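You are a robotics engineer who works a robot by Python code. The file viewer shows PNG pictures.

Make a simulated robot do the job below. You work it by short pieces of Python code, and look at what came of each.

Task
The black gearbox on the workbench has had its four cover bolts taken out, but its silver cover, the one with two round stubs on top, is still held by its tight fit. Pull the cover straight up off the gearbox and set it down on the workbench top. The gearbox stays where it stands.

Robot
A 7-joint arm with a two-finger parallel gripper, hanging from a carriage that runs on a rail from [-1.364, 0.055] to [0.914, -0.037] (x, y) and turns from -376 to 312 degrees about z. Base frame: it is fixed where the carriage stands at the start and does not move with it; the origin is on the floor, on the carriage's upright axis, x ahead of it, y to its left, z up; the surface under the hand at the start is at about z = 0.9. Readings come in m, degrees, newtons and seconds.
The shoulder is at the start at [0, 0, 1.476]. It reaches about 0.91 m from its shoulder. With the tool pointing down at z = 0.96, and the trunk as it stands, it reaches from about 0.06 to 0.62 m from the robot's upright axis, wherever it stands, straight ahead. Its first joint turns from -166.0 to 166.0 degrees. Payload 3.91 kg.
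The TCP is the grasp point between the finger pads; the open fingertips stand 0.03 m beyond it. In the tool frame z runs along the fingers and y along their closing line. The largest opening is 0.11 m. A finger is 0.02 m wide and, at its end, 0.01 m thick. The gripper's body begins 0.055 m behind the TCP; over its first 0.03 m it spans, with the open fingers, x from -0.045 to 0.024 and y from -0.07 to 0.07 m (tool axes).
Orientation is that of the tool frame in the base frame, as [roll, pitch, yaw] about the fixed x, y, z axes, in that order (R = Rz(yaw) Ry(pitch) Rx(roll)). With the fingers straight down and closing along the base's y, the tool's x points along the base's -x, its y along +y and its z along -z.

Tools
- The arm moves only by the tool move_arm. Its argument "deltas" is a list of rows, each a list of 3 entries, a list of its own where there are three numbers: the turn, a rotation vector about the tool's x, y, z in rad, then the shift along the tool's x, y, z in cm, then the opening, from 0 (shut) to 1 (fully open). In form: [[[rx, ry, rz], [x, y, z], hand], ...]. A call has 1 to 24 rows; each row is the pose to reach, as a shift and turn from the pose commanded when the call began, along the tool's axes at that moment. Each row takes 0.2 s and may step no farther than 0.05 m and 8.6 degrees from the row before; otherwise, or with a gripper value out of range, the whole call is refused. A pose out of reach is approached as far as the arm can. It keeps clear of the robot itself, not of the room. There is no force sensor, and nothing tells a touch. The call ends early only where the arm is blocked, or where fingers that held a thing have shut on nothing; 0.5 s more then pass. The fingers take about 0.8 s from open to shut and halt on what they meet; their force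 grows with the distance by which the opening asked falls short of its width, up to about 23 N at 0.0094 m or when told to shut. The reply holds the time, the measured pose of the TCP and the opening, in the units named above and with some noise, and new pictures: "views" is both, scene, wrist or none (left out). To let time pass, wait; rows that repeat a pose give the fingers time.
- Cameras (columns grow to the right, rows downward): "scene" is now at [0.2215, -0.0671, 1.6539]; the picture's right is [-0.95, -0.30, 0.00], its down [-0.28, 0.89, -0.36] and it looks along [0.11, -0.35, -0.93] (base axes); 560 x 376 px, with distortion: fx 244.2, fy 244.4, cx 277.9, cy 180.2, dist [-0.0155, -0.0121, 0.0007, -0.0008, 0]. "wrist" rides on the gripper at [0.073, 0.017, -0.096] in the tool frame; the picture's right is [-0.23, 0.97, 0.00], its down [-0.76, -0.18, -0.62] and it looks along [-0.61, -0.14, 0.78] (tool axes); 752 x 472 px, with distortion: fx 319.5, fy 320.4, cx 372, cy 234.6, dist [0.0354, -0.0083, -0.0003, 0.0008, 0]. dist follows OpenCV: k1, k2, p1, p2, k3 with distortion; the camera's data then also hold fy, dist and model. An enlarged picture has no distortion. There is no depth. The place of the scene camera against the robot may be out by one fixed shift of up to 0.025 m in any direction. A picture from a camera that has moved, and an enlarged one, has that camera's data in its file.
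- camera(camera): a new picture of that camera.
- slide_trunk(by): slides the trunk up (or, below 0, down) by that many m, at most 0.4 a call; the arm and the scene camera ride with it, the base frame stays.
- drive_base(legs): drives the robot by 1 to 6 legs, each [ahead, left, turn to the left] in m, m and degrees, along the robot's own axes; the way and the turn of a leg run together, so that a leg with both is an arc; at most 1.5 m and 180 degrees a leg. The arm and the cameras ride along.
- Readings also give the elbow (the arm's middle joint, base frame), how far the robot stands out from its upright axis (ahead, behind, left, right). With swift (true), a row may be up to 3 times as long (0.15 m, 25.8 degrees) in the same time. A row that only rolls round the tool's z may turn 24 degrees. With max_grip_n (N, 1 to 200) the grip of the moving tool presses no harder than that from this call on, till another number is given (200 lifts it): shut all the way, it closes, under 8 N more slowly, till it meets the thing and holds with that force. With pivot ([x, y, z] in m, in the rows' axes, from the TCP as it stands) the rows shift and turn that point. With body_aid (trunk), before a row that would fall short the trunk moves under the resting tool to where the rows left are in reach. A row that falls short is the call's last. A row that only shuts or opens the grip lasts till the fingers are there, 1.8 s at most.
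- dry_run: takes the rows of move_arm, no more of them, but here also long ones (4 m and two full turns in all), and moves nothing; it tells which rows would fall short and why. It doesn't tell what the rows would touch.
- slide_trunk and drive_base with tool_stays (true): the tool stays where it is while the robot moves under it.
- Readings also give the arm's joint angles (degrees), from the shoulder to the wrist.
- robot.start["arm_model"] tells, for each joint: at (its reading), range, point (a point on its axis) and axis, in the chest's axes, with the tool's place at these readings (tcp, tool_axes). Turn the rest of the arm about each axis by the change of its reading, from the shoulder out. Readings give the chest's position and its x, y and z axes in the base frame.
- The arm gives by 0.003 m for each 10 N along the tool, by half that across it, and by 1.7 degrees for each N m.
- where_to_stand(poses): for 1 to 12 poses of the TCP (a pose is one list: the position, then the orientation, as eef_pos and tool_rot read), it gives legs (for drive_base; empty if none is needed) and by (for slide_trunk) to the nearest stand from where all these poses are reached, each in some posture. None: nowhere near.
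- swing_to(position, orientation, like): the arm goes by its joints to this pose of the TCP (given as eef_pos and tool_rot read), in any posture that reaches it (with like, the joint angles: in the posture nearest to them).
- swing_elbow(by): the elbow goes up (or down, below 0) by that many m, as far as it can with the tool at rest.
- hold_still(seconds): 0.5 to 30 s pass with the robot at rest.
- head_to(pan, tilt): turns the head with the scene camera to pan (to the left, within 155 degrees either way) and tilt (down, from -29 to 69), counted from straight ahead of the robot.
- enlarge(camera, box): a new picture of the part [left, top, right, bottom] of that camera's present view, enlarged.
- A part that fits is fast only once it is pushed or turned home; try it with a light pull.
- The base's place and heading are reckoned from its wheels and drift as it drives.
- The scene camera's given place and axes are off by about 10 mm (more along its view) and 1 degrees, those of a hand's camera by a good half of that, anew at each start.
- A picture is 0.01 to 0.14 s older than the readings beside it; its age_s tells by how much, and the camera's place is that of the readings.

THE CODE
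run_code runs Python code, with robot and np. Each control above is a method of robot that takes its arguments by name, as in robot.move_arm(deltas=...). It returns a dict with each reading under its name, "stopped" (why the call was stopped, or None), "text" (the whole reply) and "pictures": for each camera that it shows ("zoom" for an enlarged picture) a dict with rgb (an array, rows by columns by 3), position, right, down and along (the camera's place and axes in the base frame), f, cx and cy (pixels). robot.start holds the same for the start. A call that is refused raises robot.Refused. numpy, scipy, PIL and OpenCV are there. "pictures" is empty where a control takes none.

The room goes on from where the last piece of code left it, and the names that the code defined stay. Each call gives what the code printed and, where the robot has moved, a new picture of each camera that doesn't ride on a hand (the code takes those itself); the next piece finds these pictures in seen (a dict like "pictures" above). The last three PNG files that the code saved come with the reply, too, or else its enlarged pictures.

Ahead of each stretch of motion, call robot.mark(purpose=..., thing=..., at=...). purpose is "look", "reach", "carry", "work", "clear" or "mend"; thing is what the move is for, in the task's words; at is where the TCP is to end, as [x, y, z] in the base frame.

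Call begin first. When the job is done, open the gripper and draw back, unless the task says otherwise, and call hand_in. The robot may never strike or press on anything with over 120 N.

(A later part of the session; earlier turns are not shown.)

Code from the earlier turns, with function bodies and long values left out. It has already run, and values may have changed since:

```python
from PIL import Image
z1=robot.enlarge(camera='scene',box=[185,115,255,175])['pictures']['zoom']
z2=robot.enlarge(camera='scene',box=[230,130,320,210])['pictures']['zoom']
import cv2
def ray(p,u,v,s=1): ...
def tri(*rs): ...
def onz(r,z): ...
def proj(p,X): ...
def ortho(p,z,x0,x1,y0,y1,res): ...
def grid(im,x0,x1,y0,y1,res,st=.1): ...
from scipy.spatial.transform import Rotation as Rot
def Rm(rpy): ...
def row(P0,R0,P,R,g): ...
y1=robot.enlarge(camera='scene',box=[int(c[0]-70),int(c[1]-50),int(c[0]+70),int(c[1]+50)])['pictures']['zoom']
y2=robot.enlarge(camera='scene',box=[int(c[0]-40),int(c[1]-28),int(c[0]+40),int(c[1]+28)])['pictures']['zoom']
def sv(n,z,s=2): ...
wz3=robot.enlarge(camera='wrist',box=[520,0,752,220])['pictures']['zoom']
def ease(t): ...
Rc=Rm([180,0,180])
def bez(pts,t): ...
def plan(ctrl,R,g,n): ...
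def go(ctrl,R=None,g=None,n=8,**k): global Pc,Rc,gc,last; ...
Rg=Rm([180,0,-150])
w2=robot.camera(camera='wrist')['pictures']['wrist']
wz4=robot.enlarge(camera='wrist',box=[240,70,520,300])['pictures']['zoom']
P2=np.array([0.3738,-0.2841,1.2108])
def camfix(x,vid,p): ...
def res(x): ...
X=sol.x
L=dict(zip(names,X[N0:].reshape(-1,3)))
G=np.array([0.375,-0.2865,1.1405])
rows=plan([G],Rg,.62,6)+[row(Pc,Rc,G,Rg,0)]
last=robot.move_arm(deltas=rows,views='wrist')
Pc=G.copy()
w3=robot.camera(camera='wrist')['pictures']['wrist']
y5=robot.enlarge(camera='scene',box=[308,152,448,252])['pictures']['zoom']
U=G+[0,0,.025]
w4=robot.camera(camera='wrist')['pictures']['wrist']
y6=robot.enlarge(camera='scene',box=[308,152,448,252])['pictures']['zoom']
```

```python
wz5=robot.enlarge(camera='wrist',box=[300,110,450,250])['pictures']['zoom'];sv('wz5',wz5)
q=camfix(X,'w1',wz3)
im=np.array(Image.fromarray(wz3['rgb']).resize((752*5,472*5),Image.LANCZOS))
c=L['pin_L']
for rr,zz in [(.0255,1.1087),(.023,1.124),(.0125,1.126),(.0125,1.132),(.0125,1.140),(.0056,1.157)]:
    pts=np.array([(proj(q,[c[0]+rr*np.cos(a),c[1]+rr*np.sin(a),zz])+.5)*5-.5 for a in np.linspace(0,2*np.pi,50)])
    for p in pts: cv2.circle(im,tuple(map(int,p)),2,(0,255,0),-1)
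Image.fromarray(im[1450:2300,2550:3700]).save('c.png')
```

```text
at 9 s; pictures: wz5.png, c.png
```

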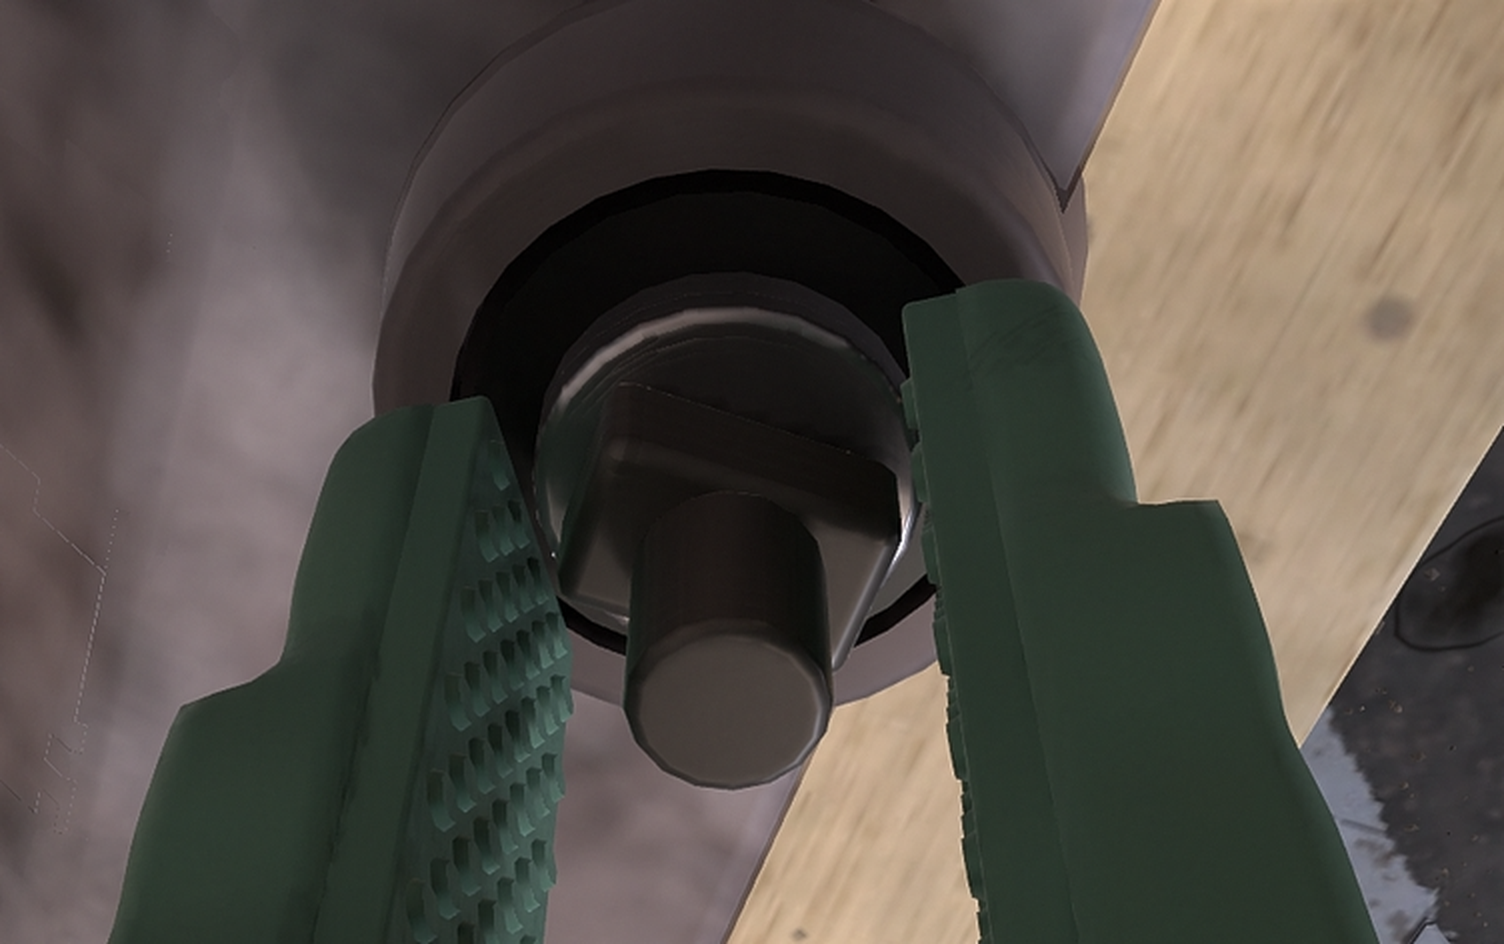

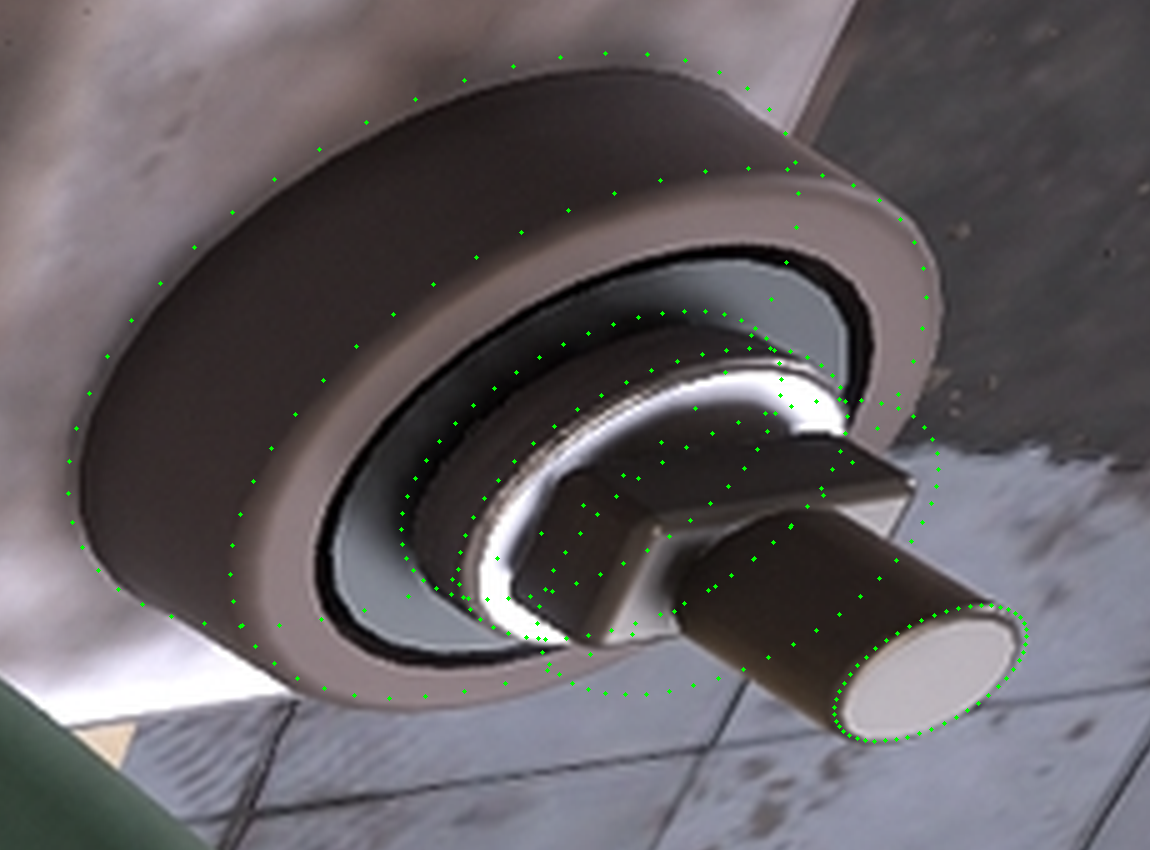

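```python
Pc=np.array(last['eef_pos']);Rc=Rm(last['tool_rot'])
U=Pc+[0,0,.006]
robot.mark(purpose='work',thing='silver cover',at=list(map(float,U)))
r=go([U],n=4,views='wrist')
wz6=robot.enlarge(camera='wrist',box=[300,110,450,250])['pictures']['zoom'];sv('wz6',wz6)
w5=robot.camera(camera='wrist')['pictures']['wrist'];sv('w5',w5)
y7=robot.enlarge(camera='scene',box=[308,152,448,252])['pictures']['zoom'];sv('y7',y7)
```

```text
None time: 10.3
eef_pos: [0.3753, -0.2867, 1.1662]
tool_rot: [-179.8, 0.0, -150.1]
opening: 0.0223
joint angles: [157.6, 76.2, -107.6, 143.2, 67.8, -90.8, -42.5]
elbow: [0.0471, -0.1742, 1.379]
joints allow a turn about the tool's z of: [220.0, -140.0]
trunk travel left (down, up): [-0.398, 0.182]
robot x, y, heading: [0.3499, -0.0175, -0.0]
stands out: [0.31, 0.373, 0.094, 0.332]
chest position: [0.3491, -0.014, 1.475]
chest axes: [[1.0, -0.0016, 0.0], [0.0016, 1.0, 0.0002], [0.0, -0.0002, 1.0]]
head pan, tilt: [-72.3, 68.8]
at 10 s; pictures: scene, wz6.png, w5.png, y7.png
```

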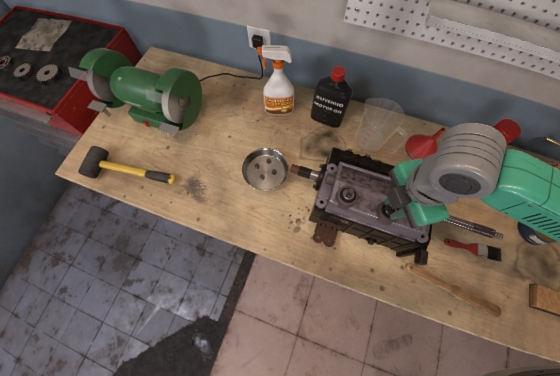

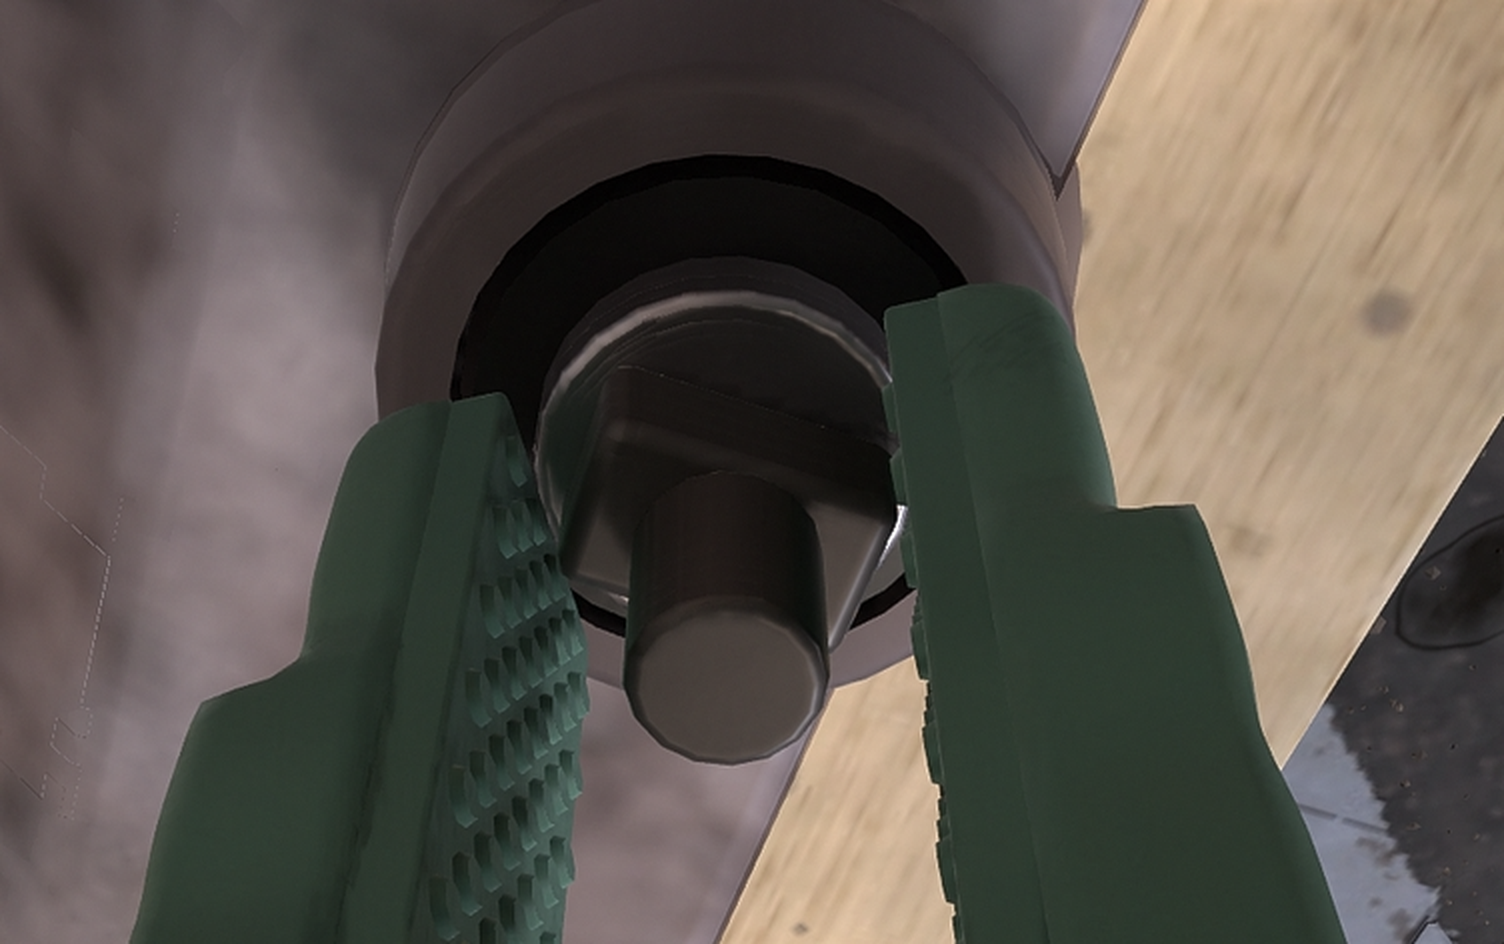

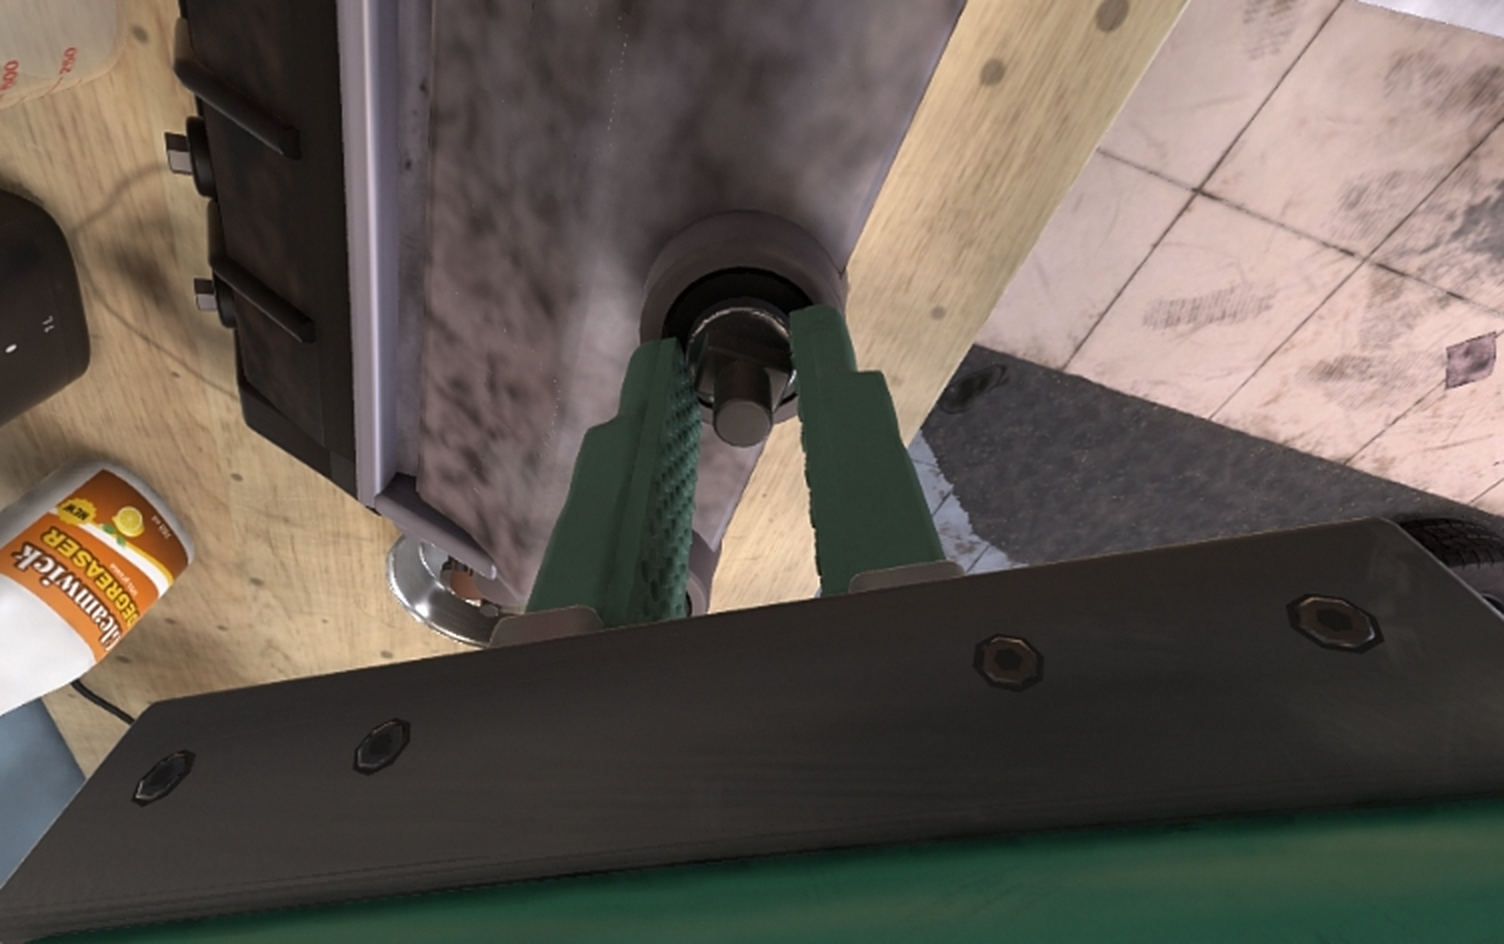

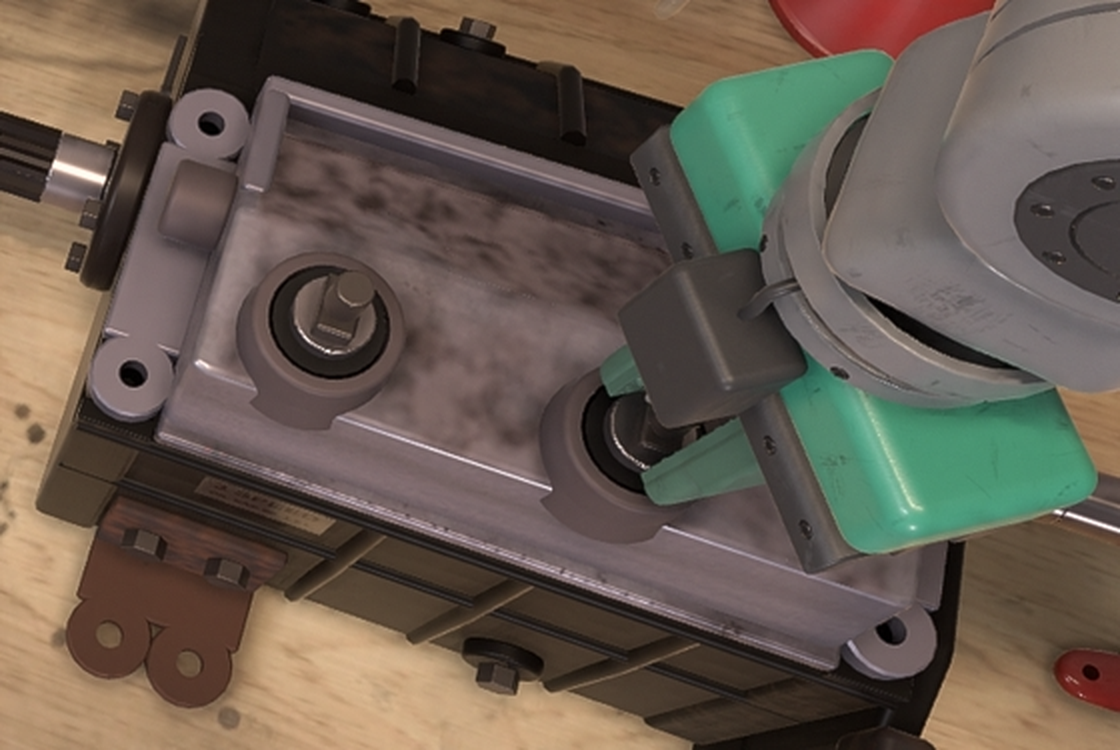

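```python
def pinz(p,u,v):
    q=camfix(X,'w2',p);o,d=ray(q,u,v,2)
    Rt=np.stack([p['right'],p['down'],p['along']],1)
    Rr=np.stack([w2['right'],w2['down'],w2['along']],1)
    d=Rr@Rt.T@d
    o2=camfix(X,'w2',w2)['position']
    h=np.linalg.norm((L['pin_M']-o2)[:2])
    return L['pin_M'][2]+h*(-d[2])/np.linalg.norm(d[:2])-(o2[2]-P2[2])
print(pinz(wz5,728,705),pinz(wz6,727,682),pinz(w3,745,510))
U=Pc+[0,0,.004]
robot.mark(purpose='work',thing='silver cover',at=list(map(float,U)))
r=go([U],n=3,views='wrist');print(Pc)
wz7=robot.enlarge(camera='wrist',box=[300,110,450,250])['pictures']['zoom'];sv('wz7',wz7)
y8=robot.enlarge(camera='scene',box=[308,152,448,252])['pictures']['zoom'];sv('y8',y8)
```

```text
1.1642971032332985 1.1665499241244845 1.1419130375942397
None time: 11.2
eef_pos: [0.3764, -0.2858, 1.1706]
tool_rot: [179.9, 0.0, -150.1]
opening: 0.0223
joint angles: [157.4, 76.5, -106.8, 143.4, 68.7, -91.2, -42.3]
elbow: [0.0478, -0.1805, 1.3809]
joints allow a turn about the tool's z of: [220.0, -140.0]
trunk travel left (down, up): [-0.398, 0.182]
robot x, y, heading: [0.3492, -0.0146, -0.1]
stands out: [0.31, 0.373, 0.094, 0.332]
chest position: [0.3491, -0.014, 1.4752]
chest axes: [[1.0, -0.0015, 0.0], [0.0015, 1.0, 0.0002], [0.0, -0.0002, 1.0]]
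head pan, tilt: [-72.3, 68.8]
[ 0.3739 -0.2863  1.1731]
at 11 s; pictures: scene, wz7.png, y8.png
```

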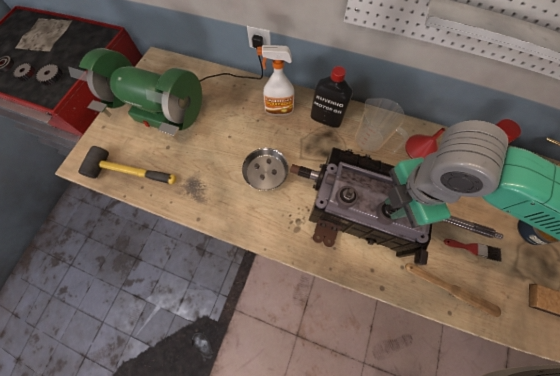

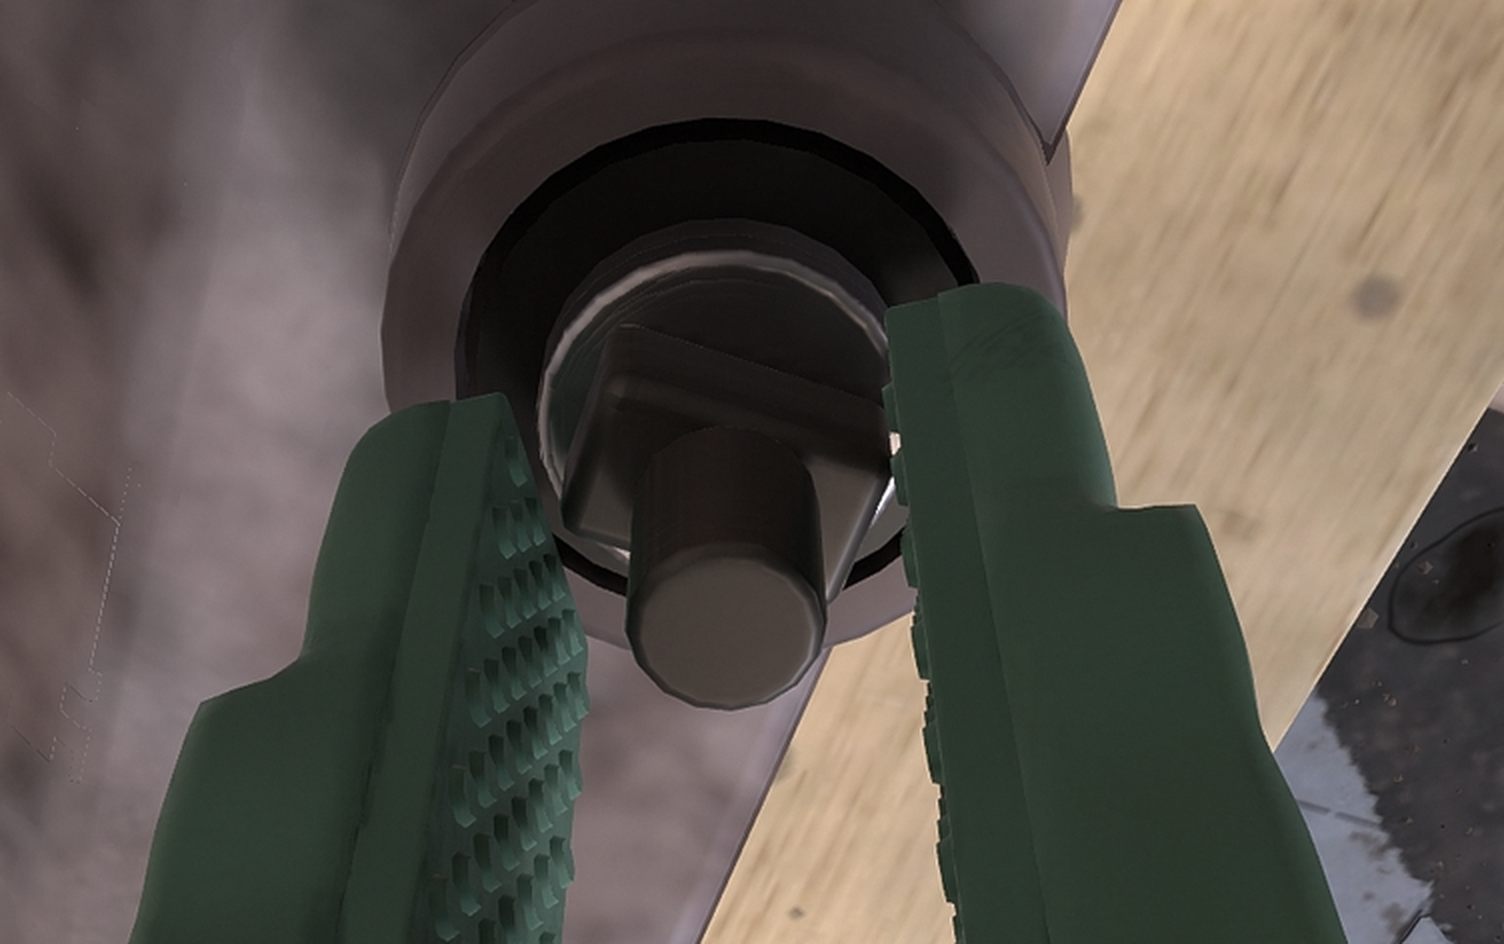

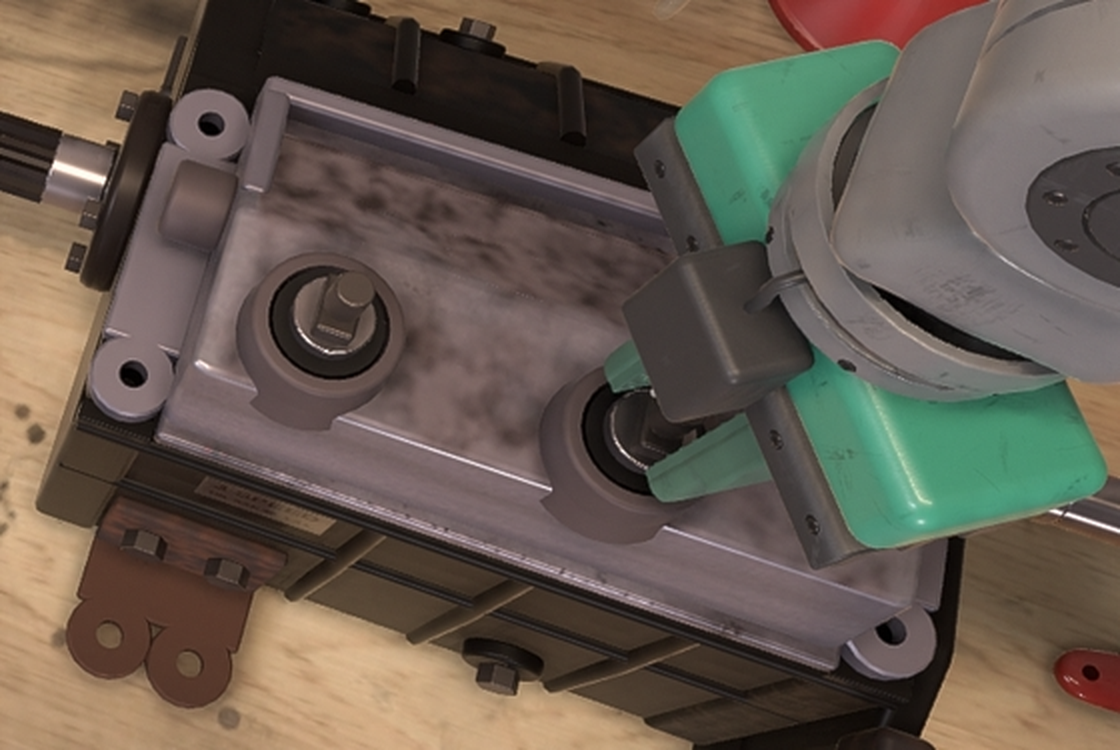

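```python
def gray(p): return cv2.GaussianBlur(cv2.cvtColor(p['rgb'],cv2.COLOR_RGB2GRAY).astype('f4'),(0,0),1)
def shift(a,b,box):
    l,t,r_,bt=[v//2 for v in box]
    M=np.eye(2,3,dtype='f4')
    cc,M=cv2.findTransformECC(gray(a)[t:bt,l:r_],gray(b)[t:bt,l:r_],M,cv2.MOTION_TRANSLATION,(3,100,1e-6))
    return M[:,2]
for n,p in (('y5',y5),('y6',y6),('y7',y7),('y8',y8)):
    print(n,[shift(y1,p,b) for b in ([250,250,400,420],[80,330,180,420],[170,90,250,160],[850,620,935,680],[60,590,240,710],[450,630,550,700],[430,10,510,60])])
print(pinz(wz7,726,631))
def fx(vid,p,u,v): return ray(camfix(X,vid,p),u,v,2)
print('flat corner',tri(fx('s0',z1,866,600),fx('s1',y2,925,502),fx('w2',wz4,778,305)))
print('rail L',tri(fx('s0',z1,550,118),fx('s1',y1,267,77),fx('w2',wz4,27,605)))
print('endboss R end top',tri(fx('s0',z2,735,345),fx('s1',y1,980,440)))
print('endboss L end top',tri(fx('s0',z1,330,275),fx('s1',y1,168,195)))
y9=robot.enlarge(camera='scene',box=[305,160,350,215])['pictures']['zoom'];sv('y9',y9)
```

```text
y5 [array([ 0.8947, -0.2813], dtype=float32), array([ 0.6413, -0.1647], dtype=float32), array([ 0.7234, -0.4098], dtype=float32), array([ 1.3447, -0.1318], dtype=float32), array([ 0.5276, -0.0788], dtype=float32), array([ 0.6524, -0.0863], dtype=float32), array([ 0.7211, -0.2501], dtype=float32)]
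y6 [array([1.0007, 0.5138], dtype=float32), array([0.7229, 0.5193], dtype=float32), array([0.8597, 0.3334], dtype=float32), array([1.4988, 0.7055], dtype=float32), array([0.6069, 0.5927], dtype=float32), array([0.8412, 0.5656], dtype=float32), array([0.7955, 0.3042], dtype=float32)]
y7 [array([ 1.1954, -0.0259], dtype=float32), array([0.8591, 0.0114], dtype=float32), array([ 0.982 , -0.1788], dtype=float32), array([1.7874, 0.2748], dtype=float32), array([0.7866, 0.1923], dtype=float32), array([1.0375, 0.1319], dtype=float32), array([ 0.9511, -0.1411], dtype=float32)]
y8 [array([1.2384, 0.1744], dtype=float32), array([0.8822, 0.2035], dtype=float32), array([1.0165, 0.0104], dtype=float32), array([1.7512, 0.4245], dtype=float32), array([0.8292, 0.2885], dtype=float32), array([1.0885, 0.2155], dtype=float32), array([ 0.9584, -0.0234], dtype=float32)]
1.1718194261910455
flat corner (array([ 0.3703, -0.2775,  1.1424]), [0.0007, 0.0006, 0.0005])
rail L (array([ 0.5013, -0.3951,  1.0783]), [0.0004, 0.0001, 0.0003])
endboss R end top (array([ 0.2621, -0.3285,  1.0912]), [0.002, 0.002])
endboss L end top (array([ 0.5245, -0.336 ,  1.0903]), [0.0004, 0.0004])
at 11 s; pictures: y9.png
```

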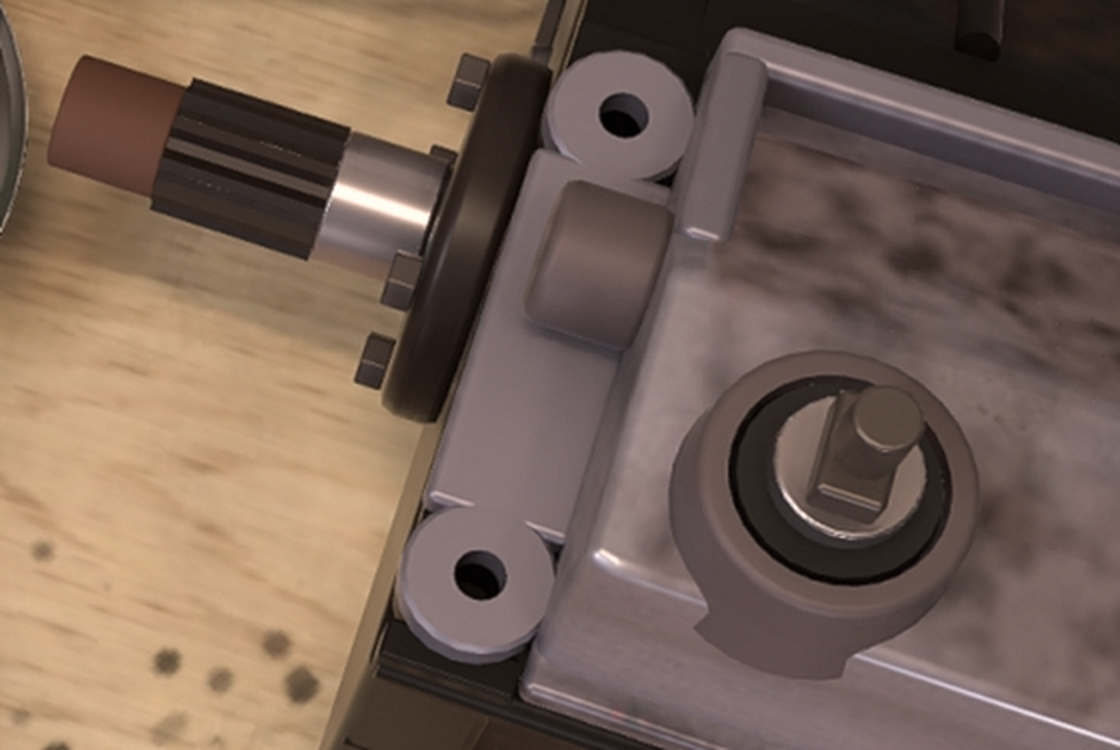

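```python
Rf=Rm([180,0,-92.2])
F=np.array([0.3745,-0.2865,1.1645])
robot.mark(purpose='mend',thing='silver cover',at=list(map(float,F)))
rv=(Rc.inv()*Rf).as_rotvec()
rows=[row(Pc,Rc,Pc,Rc,.32)]
for i in range(1,6):
    e=ease(i/5);rows.append(row(Pc,Rc,Pc+(F-Pc)*e,Rc*Rot.from_rotvec(rv*e),.32))
rows.append(row(Pc,Rc,F,Rf,0))
for q in rows: q[0][0]=0.;q[0][1]=0.
print(robot.dry_run(deltas=rows)['text'])
last=robot.move_arm(deltas=rows,views='wrist');Pc=F.copy();Rc=Rf;gc=0.
print(last['stopped'],last['text'])
wz8=robot.enlarge(camera='wrist',box=[300,110,450,250])['pictures']['zoom'];sv('wz8',wz8)
w8=robot.camera(camera='wrist')['pictures']['wrist'];sv('w8',w8)
y10=robot.enlarge(camera='scene',box=[308,152,448,252])['pictures']['zoom'];sv('y10',y10)
```

```text
every row is in reach
Traceback (most recent call last):
  File "code20", line 11, in <module>
    last=robot.move_arm(deltas=rows,views='wrist');Pc=F.copy();Rc=Rf;gc=0.
Refused: row 3 steps farther than a row can; nothing moved
at 11 s; pictures: scene
```

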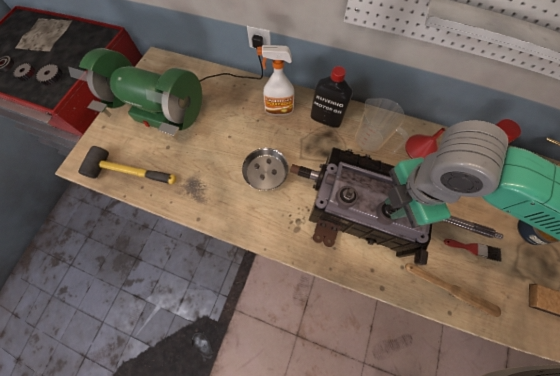

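```python
robot.mark(purpose='mend',thing='silver cover',at=list(map(float,F)))
rows=[row(Pc,Rc,Pc,Rc,.32)]
for e in (.08,.22,.36,.5,.64,.78,.92,1):
    rows.append(row(Pc,Rc,Pc+(F-Pc)*e,Rc*Rot.from_rotvec(rv*e),.32))
rows.append(row(Pc,Rc,F,Rf,0))
for q in rows: q[0][0]=0.;q[0][1]=0.
last=robot.move_arm(deltas=rows,views='wrist');Pc=F.copy();Rc=Rf;gc=0.
print(last['stopped'],last['text'])
wz8=robot.enlarge(camera='wrist',box=[300,110,450,250])['pictures']['zoom'];sv('wz8',wz8)
w8=robot.camera(camera='wrist')['pictures']['wrist'];sv('w8',w8)
y10=robot.enlarge(camera='scene',box=[308,152,448,252])['pictures']['zoom'];sv('y10',y10)
```

```text
None time: 14.4
eef_pos: [0.3747, -0.2853, 1.1647]
tool_rot: [-179.9, 0.1, -92.3]
opening: 0.0117
joint angles: [154.6, 85.3, -110.9, 143.1, 70.5, -81.4, -97.0]
elbow: [0.0448, -0.1969, 1.4322]
joints allow a turn about the tool's z of: [280.0, -80.0]
trunk travel left (down, up): [-0.398, 0.182]
robot x, y, heading: [0.3492, -0.0146, -0.1]
stands out: [0.31, 0.373, 0.094, 0.372]
chest position: [0.3494, -0.0142, 1.4752]
chest axes: [[1.0, -0.0015, 0.0003], [0.0015, 1.0, 0.0], [-0.0003, 0.0, 1.0]]
head pan, tilt: [-72.3, 68.8]
at 14 s; pictures: scene, wz8.png, w8.png, y10.png
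```

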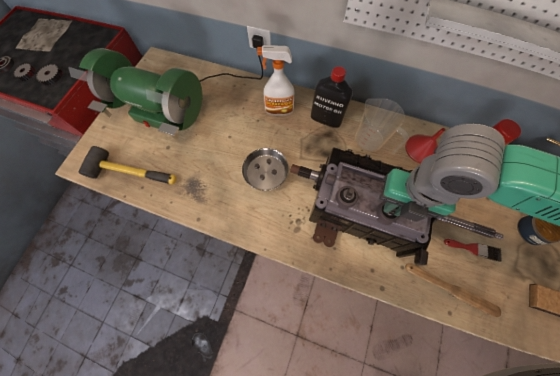

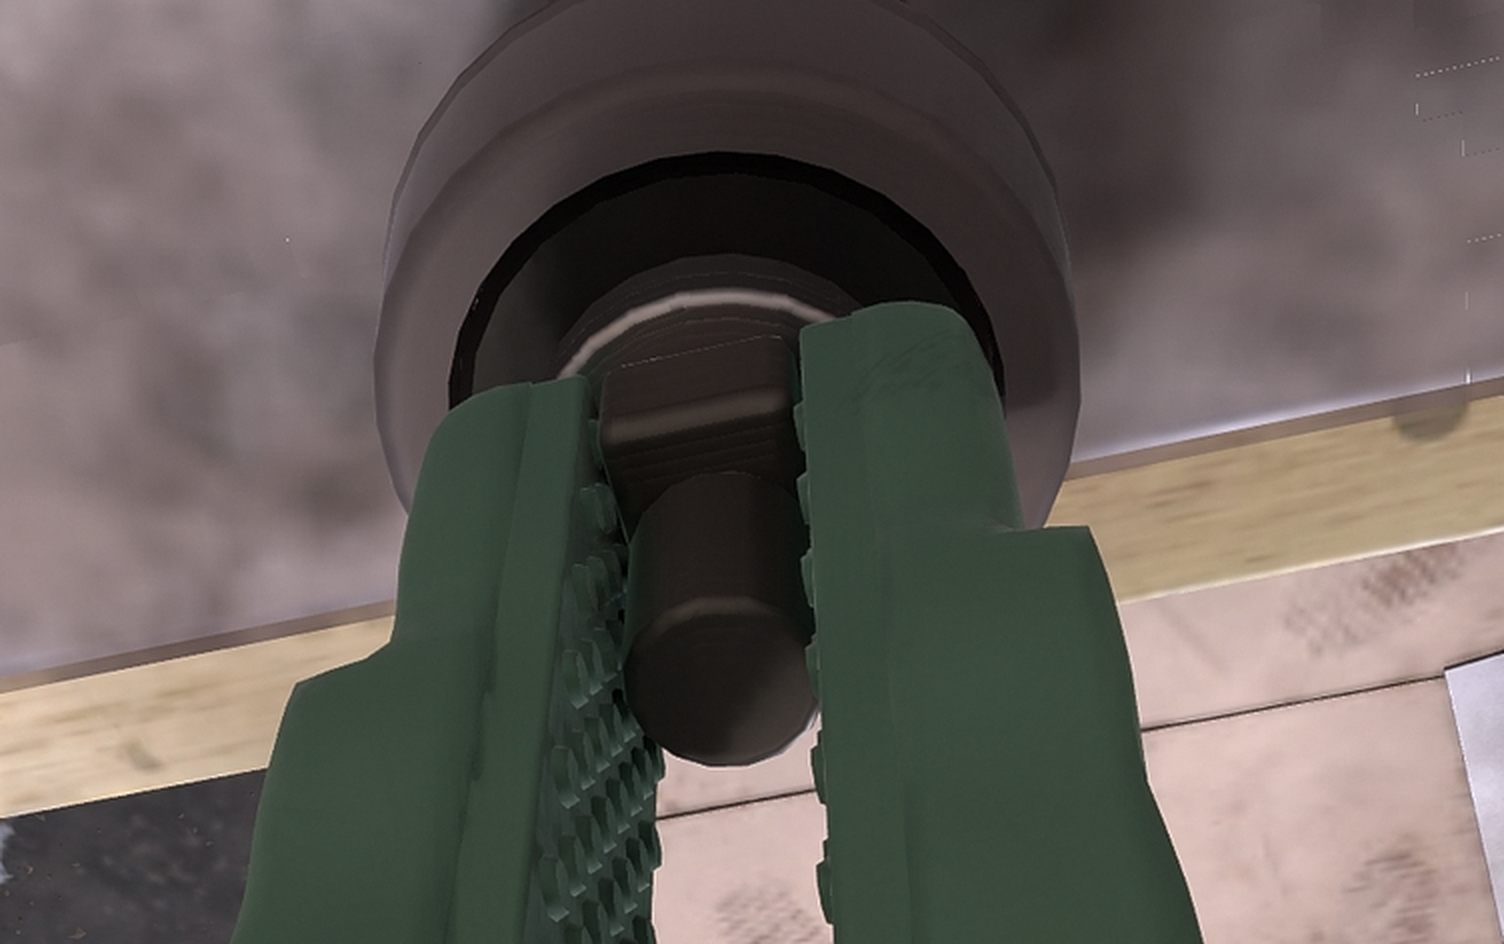

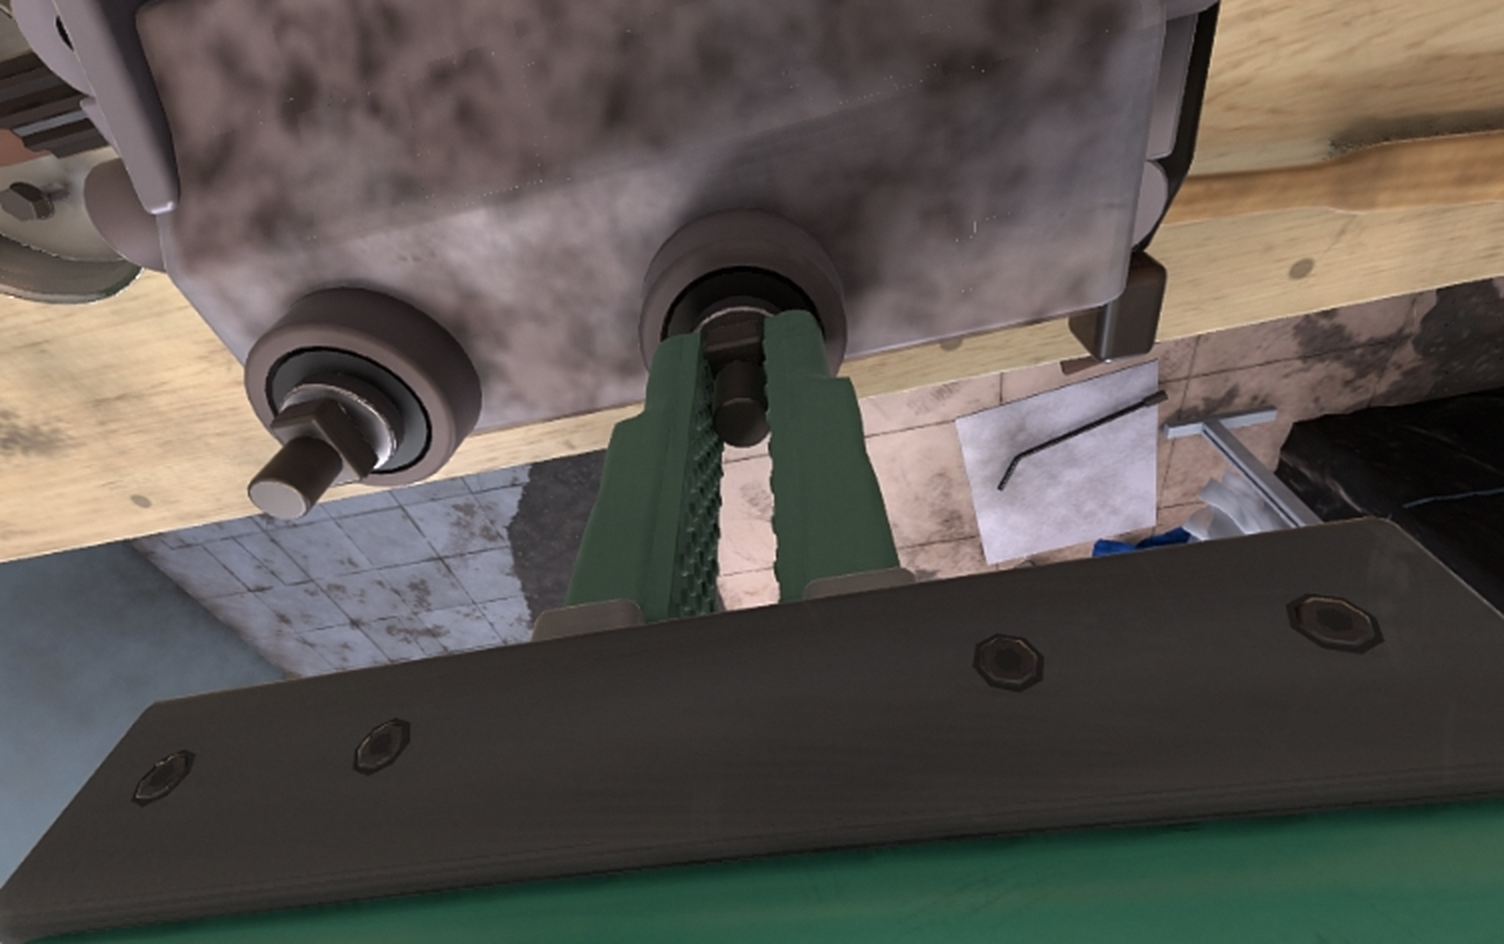

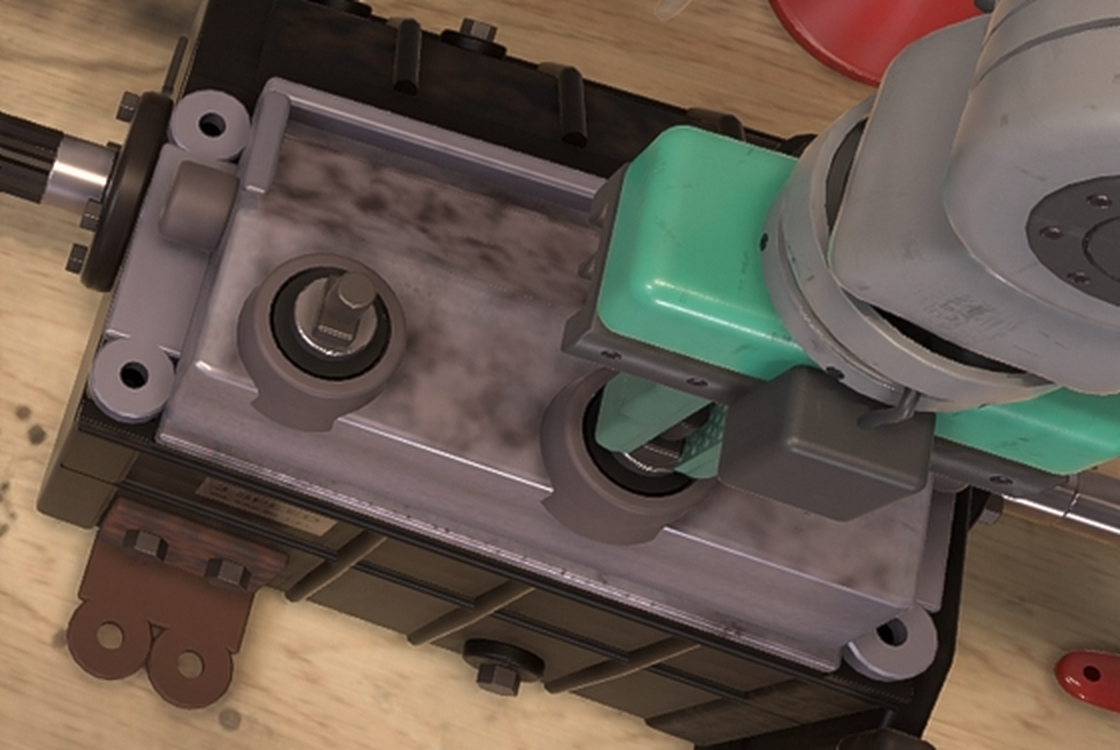

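```python
def look(tag):
    a=robot.enlarge(camera='wrist',box=[300,110,450,250])['pictures']['zoom'];sv('a'+tag,a)
    b=robot.camera(camera='wrist')['pictures']['wrist'];sv('b'+tag,b)
    c=robot.enlarge(camera='scene',box=[308,152,448,252])['pictures']['zoom'];sv('c'+tag,c)
    return a,b,c
U=Pc+[0,0,.009]
robot.mark(purpose='work',thing='silver cover',at=list(map(float,U)))
r=go([U],n=5,views='wrist');print(Pc)
a1,b1,c1=look('1')
print([shift(y10,c1,b) for b in ([250,250,400,420],[80,330,180,420],[170,90,250,160],[850,620,935,680],[60,590,240,710],[450,630,550,700],[430,10,510,60])])
```

```text
None time: 15.7
eef_pos: [0.3756, -0.2854, 1.1665]
tool_rot: [180.0, 0.1, -92.4]
opening: 0.0119
joint angles: [154.4, 85.5, -110.5, 143.2, 70.8, -81.6, -96.8]
elbow: [0.047, -0.1988, 1.4346]
joints allow a turn about the tool's z of: [280.0, -80.0]
trunk travel left (down, up): [-0.398, 0.182]
robot x, y, heading: [0.3491, -0.0146, -0.1]
stands out: [0.31, 0.373, 0.095, 0.372]
chest position: [0.3492, -0.0139, 1.475]
chest axes: [[1.0, -0.0016, 0.0], [0.0016, 1.0, 0.0004], [0.0, -0.0004, 1.0]]
head pan, tilt: [-72.3, 68.8]
[ 0.3745 -0.2865  1.1735]
[array([-0.4691, -1.0871], dtype=float32), array([-0.4793, -1.0197], dtype=float32), array([-0.3461, -0.9669], dtype=float32), array([-0.4697, -1.1652], dtype=float32), array([-0.3929, -1.0207], dtype=float32), array([-0.4175, -1.0512], dtype=float32), array([-0.3401, -0.8953], dtype=float32)]
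at 16 s; pictures: scene, a1.png, b1.png, c1.png
```

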